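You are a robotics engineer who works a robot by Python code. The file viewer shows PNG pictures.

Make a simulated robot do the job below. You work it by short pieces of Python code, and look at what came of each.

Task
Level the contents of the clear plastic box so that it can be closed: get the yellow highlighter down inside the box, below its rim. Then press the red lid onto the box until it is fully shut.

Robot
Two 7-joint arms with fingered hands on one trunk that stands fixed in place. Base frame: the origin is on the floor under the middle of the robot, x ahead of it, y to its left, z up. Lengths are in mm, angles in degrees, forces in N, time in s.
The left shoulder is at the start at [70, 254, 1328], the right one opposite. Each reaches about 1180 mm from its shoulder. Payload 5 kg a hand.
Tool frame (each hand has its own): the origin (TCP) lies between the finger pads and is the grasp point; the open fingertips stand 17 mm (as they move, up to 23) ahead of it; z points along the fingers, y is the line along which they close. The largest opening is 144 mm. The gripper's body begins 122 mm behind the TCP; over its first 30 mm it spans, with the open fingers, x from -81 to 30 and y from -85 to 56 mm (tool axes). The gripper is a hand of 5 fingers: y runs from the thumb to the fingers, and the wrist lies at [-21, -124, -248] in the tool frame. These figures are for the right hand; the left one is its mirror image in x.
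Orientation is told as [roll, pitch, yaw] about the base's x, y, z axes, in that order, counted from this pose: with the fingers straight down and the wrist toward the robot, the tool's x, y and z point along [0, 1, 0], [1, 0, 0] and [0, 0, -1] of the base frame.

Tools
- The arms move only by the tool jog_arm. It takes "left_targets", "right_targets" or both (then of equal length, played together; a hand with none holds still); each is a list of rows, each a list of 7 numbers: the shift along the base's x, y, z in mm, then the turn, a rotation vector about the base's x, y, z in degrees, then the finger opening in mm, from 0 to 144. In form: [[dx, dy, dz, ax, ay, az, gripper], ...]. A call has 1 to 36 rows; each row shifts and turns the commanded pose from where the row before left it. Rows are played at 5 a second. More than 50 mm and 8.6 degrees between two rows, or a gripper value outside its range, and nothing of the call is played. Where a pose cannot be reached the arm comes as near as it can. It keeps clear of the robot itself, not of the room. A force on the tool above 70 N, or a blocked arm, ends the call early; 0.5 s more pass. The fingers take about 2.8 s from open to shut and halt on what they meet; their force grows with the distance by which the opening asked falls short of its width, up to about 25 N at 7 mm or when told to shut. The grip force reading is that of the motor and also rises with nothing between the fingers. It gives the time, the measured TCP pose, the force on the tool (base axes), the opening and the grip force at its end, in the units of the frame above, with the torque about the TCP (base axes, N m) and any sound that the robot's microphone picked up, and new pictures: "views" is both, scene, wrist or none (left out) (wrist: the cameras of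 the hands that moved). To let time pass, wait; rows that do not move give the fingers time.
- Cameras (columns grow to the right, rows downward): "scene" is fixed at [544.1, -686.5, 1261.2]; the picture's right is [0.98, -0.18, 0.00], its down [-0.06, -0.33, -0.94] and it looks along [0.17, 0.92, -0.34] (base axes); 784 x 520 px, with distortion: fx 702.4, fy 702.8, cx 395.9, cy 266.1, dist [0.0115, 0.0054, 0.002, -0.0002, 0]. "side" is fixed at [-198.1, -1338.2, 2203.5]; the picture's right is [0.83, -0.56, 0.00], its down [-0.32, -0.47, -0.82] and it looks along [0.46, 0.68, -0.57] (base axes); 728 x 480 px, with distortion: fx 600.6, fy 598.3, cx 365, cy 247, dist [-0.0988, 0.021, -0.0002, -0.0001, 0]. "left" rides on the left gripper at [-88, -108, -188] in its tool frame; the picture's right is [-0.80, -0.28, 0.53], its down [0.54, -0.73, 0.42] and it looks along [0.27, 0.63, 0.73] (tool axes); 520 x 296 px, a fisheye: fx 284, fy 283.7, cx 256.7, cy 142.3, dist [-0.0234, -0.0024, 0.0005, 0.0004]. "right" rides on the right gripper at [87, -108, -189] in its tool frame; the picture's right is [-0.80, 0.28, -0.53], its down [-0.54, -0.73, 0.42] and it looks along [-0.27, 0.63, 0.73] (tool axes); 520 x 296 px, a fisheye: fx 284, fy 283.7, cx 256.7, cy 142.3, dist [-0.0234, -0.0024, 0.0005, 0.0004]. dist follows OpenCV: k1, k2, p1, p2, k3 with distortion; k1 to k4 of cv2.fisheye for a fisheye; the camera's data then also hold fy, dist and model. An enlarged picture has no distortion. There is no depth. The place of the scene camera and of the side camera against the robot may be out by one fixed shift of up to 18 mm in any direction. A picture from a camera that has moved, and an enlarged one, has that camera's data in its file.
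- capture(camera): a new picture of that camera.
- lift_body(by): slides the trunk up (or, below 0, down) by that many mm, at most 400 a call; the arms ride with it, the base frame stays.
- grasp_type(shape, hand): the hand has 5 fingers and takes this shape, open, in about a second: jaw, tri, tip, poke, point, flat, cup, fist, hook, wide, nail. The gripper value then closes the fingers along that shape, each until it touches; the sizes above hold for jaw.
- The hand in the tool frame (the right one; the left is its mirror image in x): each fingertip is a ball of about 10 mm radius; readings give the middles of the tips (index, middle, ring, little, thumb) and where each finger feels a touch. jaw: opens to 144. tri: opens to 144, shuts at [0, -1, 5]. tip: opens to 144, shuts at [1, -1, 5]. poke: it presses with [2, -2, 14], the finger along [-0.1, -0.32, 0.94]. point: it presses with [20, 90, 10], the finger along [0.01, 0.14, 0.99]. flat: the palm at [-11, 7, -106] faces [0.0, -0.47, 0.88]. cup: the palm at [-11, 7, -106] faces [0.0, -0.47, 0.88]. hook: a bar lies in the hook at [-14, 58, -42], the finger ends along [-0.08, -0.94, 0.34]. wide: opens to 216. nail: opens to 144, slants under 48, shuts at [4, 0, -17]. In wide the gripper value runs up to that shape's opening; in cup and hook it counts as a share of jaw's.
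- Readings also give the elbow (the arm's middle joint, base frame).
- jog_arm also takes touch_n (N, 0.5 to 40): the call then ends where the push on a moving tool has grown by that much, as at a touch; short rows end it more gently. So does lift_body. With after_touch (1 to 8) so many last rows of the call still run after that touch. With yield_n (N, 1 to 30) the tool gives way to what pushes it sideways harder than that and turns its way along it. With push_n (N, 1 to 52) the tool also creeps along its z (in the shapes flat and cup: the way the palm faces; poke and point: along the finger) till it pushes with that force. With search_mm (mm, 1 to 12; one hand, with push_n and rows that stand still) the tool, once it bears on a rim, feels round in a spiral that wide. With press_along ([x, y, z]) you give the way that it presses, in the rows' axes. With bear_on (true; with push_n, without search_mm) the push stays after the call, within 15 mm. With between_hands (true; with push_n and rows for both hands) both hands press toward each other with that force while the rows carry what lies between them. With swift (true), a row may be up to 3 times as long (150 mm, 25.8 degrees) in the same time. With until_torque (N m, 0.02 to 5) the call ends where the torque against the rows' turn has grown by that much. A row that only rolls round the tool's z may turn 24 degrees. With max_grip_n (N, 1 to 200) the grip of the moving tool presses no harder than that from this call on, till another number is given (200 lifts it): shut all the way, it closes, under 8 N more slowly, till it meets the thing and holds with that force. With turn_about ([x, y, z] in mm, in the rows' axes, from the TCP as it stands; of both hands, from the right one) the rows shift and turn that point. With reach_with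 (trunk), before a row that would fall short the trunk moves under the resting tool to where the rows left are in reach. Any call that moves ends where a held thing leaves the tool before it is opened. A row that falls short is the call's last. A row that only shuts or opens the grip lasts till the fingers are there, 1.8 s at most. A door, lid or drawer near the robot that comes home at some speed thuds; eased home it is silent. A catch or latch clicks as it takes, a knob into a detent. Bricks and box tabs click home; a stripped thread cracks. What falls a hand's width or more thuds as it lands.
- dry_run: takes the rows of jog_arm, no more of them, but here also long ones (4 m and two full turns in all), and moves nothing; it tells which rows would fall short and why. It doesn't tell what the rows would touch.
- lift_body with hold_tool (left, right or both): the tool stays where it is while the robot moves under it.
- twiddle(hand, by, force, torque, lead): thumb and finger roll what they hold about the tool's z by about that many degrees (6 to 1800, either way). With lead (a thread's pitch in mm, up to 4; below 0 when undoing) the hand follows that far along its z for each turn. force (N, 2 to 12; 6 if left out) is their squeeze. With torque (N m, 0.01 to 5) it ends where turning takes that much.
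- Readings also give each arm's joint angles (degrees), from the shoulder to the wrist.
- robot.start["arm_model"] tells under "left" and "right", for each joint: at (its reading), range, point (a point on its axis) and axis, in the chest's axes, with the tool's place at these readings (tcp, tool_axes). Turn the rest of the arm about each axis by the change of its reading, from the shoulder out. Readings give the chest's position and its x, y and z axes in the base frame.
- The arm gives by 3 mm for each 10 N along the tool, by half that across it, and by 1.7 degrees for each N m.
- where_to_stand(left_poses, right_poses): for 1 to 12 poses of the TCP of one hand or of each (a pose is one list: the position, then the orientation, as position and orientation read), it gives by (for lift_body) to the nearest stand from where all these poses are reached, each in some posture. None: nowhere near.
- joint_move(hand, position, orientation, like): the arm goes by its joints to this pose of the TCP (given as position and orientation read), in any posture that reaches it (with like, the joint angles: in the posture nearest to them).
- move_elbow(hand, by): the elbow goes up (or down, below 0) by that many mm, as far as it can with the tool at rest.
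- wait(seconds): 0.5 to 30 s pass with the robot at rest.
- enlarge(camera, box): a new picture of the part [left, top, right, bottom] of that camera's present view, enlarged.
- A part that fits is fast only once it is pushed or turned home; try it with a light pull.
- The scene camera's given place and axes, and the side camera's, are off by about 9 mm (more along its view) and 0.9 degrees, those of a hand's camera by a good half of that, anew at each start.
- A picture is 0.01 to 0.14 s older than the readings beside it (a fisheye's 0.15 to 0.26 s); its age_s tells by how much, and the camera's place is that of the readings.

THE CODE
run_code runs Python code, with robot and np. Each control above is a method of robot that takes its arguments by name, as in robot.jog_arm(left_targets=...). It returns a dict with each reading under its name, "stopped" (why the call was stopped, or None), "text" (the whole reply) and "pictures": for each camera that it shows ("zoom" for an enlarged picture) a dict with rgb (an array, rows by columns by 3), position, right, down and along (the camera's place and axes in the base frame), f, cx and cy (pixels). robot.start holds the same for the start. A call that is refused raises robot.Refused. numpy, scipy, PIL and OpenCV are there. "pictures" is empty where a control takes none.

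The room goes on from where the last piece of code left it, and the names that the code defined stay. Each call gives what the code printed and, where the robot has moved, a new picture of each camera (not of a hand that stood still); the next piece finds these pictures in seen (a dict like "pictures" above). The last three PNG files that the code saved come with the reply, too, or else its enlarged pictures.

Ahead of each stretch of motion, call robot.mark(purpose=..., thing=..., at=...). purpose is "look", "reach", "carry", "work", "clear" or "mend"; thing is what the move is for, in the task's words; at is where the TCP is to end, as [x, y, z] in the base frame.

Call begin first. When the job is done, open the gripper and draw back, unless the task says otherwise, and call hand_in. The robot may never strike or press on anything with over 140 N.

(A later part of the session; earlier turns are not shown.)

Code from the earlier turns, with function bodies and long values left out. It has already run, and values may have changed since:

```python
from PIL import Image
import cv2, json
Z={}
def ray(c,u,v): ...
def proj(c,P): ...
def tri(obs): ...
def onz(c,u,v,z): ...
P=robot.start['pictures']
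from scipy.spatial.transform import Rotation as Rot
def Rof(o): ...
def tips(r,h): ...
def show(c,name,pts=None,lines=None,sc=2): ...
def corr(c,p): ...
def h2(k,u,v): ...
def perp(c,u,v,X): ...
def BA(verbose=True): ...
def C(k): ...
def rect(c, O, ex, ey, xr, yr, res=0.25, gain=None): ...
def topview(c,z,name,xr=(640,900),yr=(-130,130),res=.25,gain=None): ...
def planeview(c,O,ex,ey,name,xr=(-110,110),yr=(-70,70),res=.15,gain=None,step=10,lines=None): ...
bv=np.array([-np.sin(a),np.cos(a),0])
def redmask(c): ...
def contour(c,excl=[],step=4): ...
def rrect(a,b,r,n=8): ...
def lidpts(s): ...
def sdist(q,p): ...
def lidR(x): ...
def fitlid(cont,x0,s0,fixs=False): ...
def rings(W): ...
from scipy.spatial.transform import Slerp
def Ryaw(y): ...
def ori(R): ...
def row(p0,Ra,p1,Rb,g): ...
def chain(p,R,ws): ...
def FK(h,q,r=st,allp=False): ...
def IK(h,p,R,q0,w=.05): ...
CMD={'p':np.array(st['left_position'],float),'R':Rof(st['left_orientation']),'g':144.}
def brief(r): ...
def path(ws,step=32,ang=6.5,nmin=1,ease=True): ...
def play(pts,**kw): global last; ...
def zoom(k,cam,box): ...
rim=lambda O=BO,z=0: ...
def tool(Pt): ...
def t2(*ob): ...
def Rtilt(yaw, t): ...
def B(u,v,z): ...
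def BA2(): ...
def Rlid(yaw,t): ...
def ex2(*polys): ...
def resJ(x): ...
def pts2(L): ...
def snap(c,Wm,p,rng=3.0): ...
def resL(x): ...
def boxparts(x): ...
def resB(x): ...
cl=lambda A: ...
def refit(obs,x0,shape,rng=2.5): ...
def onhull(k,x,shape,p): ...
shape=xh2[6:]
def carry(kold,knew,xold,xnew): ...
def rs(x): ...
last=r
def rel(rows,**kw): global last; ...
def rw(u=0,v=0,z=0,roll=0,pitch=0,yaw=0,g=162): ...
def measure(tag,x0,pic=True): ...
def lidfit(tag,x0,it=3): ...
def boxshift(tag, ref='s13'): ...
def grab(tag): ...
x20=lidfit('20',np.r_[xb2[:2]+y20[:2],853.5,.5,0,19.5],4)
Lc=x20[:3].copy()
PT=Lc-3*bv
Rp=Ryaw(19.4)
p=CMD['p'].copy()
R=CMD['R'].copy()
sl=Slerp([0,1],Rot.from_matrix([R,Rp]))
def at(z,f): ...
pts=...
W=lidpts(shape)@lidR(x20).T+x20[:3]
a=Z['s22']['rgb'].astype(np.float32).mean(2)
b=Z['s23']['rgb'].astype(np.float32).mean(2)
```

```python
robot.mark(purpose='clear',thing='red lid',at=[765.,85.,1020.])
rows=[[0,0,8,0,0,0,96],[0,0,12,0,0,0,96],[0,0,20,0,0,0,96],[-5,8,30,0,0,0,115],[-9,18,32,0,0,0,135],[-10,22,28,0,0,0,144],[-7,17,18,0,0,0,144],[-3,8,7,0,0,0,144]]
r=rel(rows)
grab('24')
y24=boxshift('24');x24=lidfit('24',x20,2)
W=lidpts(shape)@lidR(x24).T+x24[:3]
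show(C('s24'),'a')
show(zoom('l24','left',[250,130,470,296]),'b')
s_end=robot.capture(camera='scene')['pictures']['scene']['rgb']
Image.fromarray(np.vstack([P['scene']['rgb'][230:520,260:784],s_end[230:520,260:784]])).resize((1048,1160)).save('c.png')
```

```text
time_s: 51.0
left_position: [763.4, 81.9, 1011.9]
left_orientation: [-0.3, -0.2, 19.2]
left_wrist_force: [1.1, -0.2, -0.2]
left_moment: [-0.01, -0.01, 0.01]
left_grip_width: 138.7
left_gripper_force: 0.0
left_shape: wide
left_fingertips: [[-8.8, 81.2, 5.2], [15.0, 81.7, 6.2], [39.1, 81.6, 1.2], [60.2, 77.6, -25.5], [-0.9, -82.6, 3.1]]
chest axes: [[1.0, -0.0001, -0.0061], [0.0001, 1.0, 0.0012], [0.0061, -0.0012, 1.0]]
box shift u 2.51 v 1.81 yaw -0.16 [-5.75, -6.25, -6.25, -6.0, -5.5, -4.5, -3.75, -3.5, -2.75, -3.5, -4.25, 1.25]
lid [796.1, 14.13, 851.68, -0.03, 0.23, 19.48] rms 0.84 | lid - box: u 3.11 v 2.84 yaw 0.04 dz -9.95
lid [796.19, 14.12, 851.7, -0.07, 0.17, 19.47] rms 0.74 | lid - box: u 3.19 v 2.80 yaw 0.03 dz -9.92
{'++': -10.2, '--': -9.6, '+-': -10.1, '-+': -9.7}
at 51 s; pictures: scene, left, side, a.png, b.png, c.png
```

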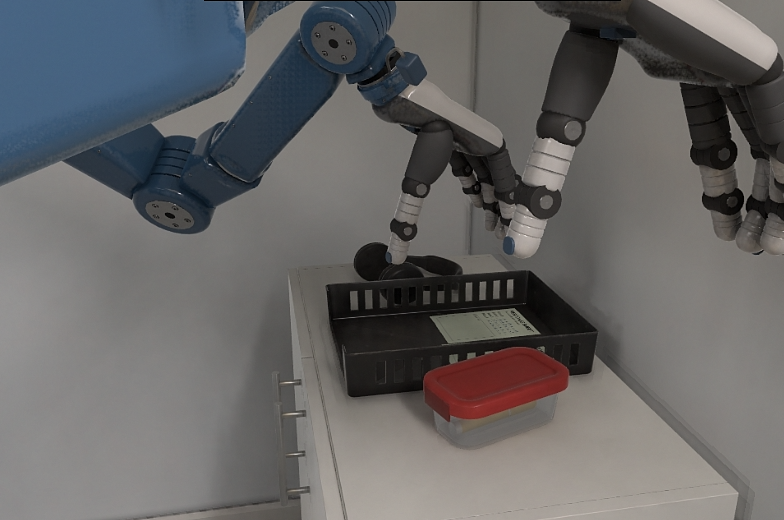

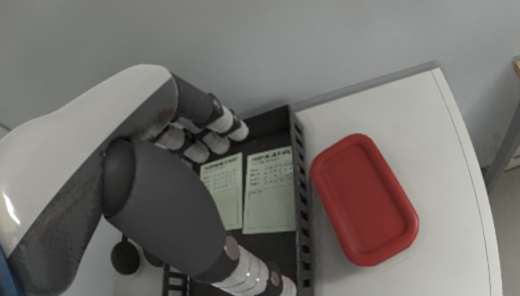

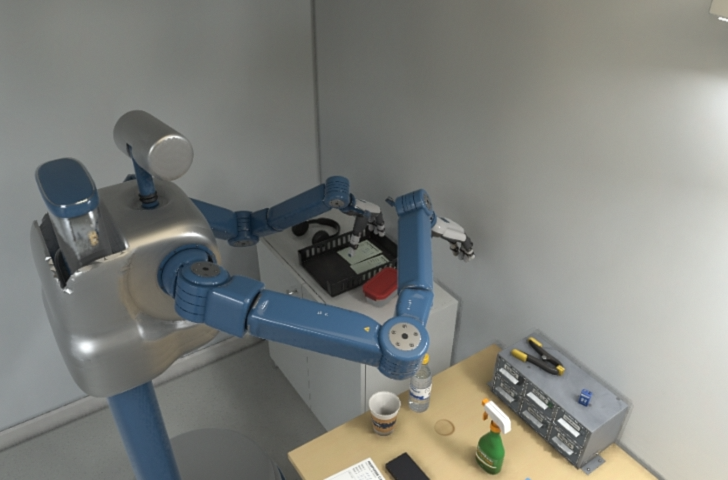

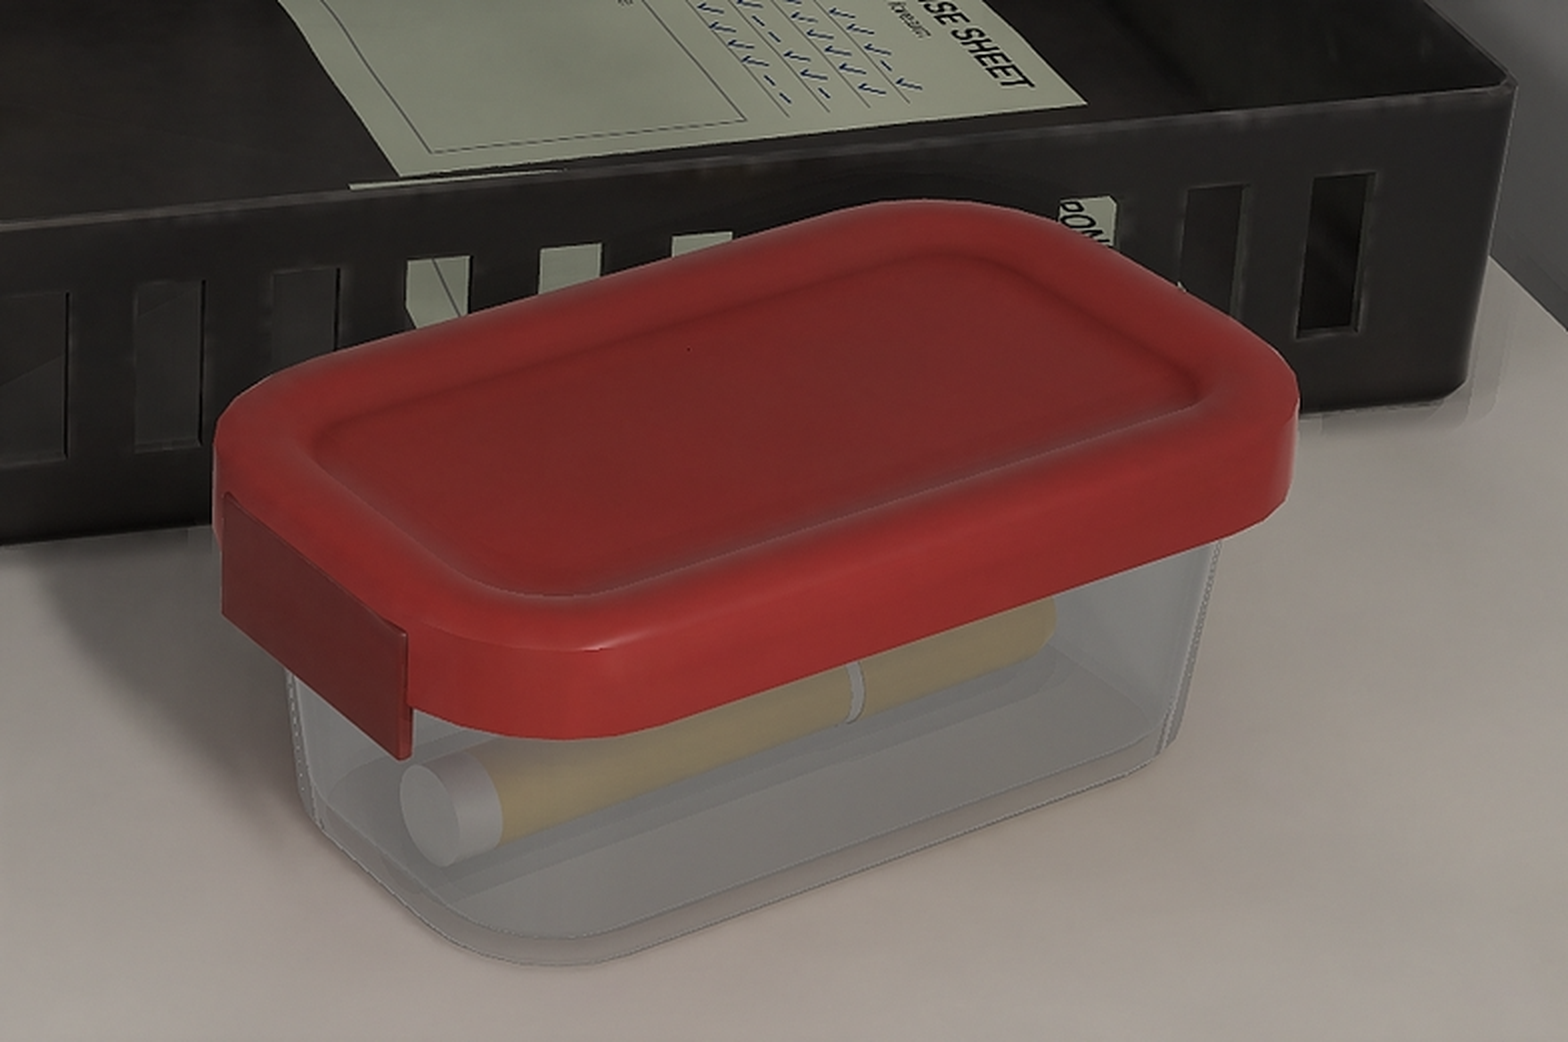

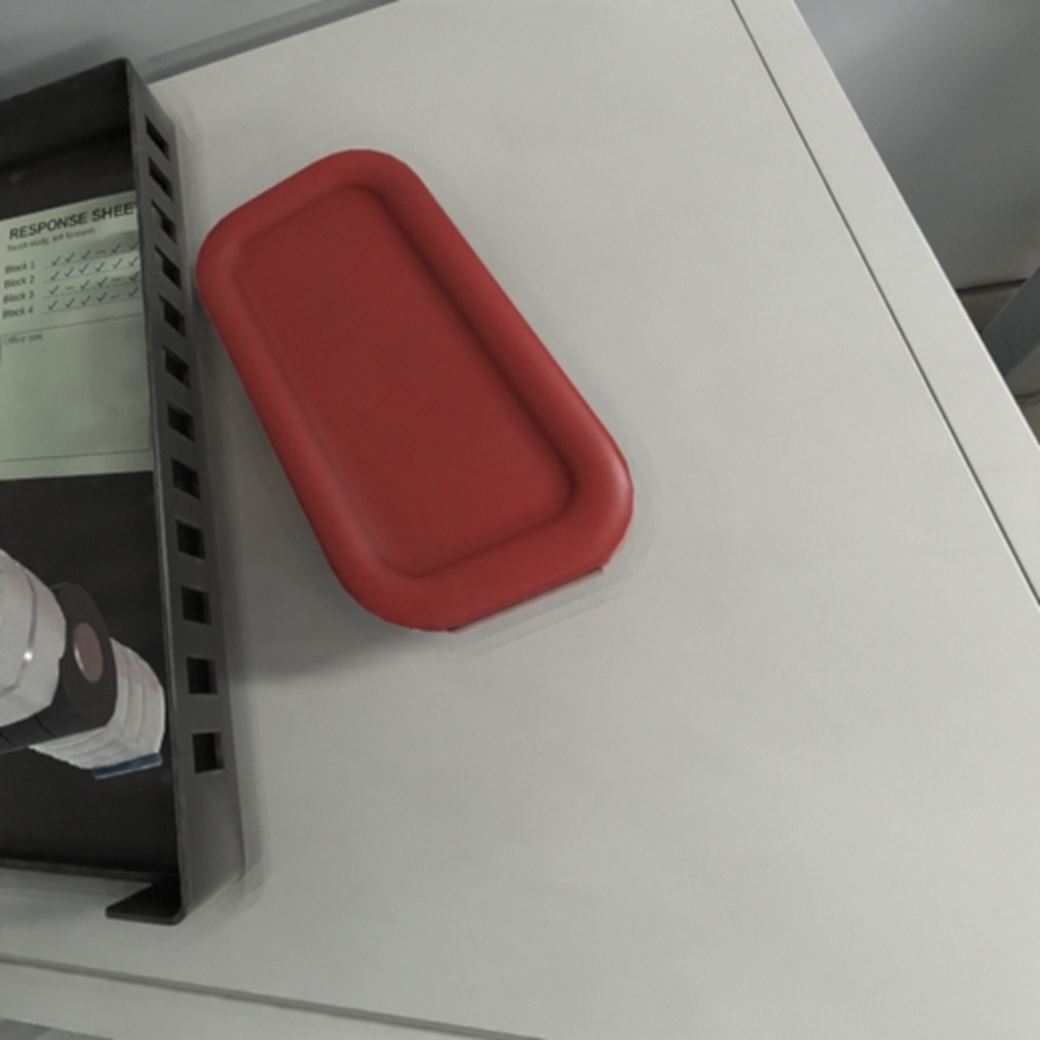

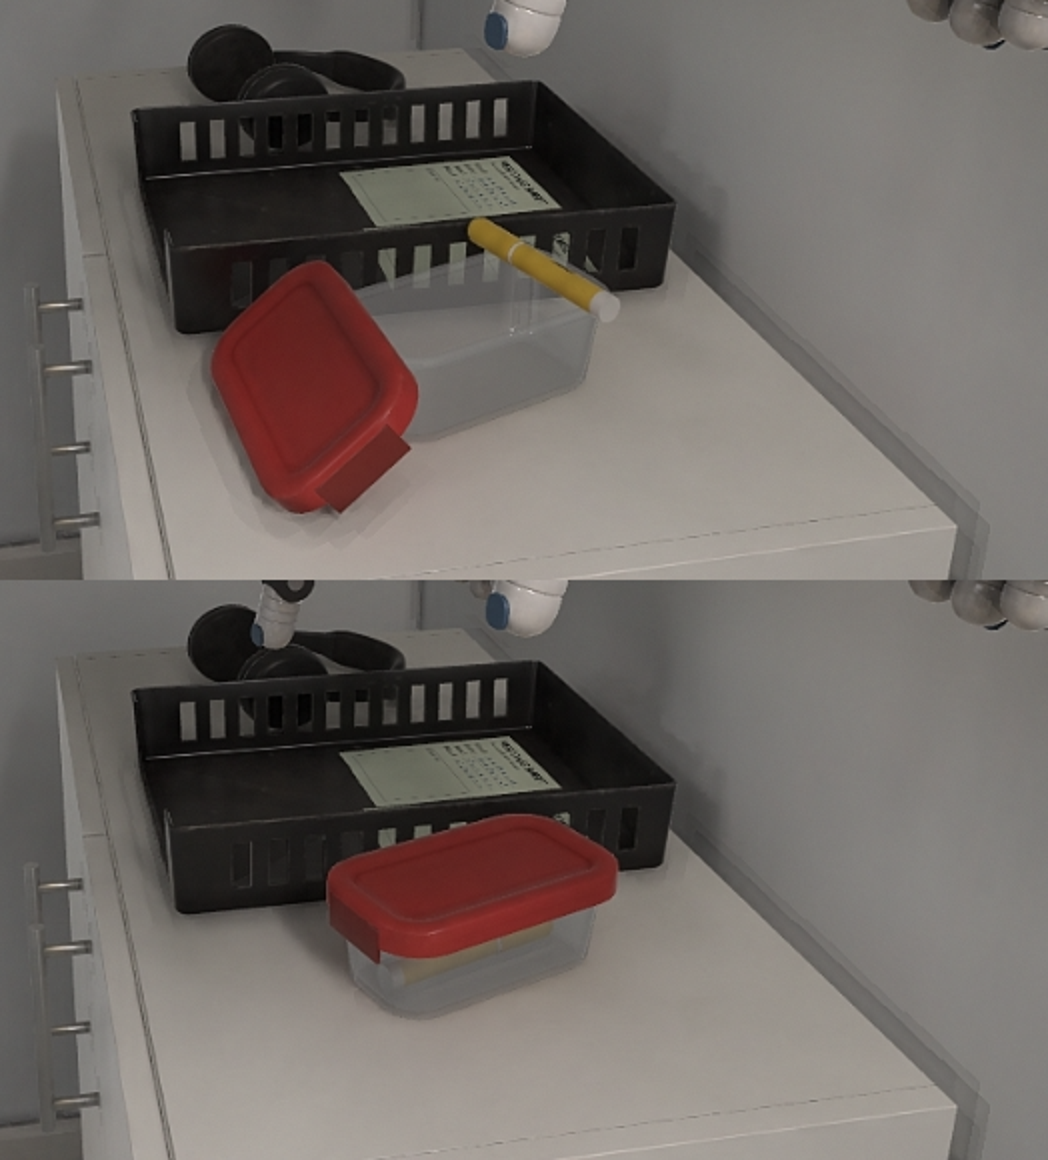

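Request:
hand_in()

```text
Handed in.
```

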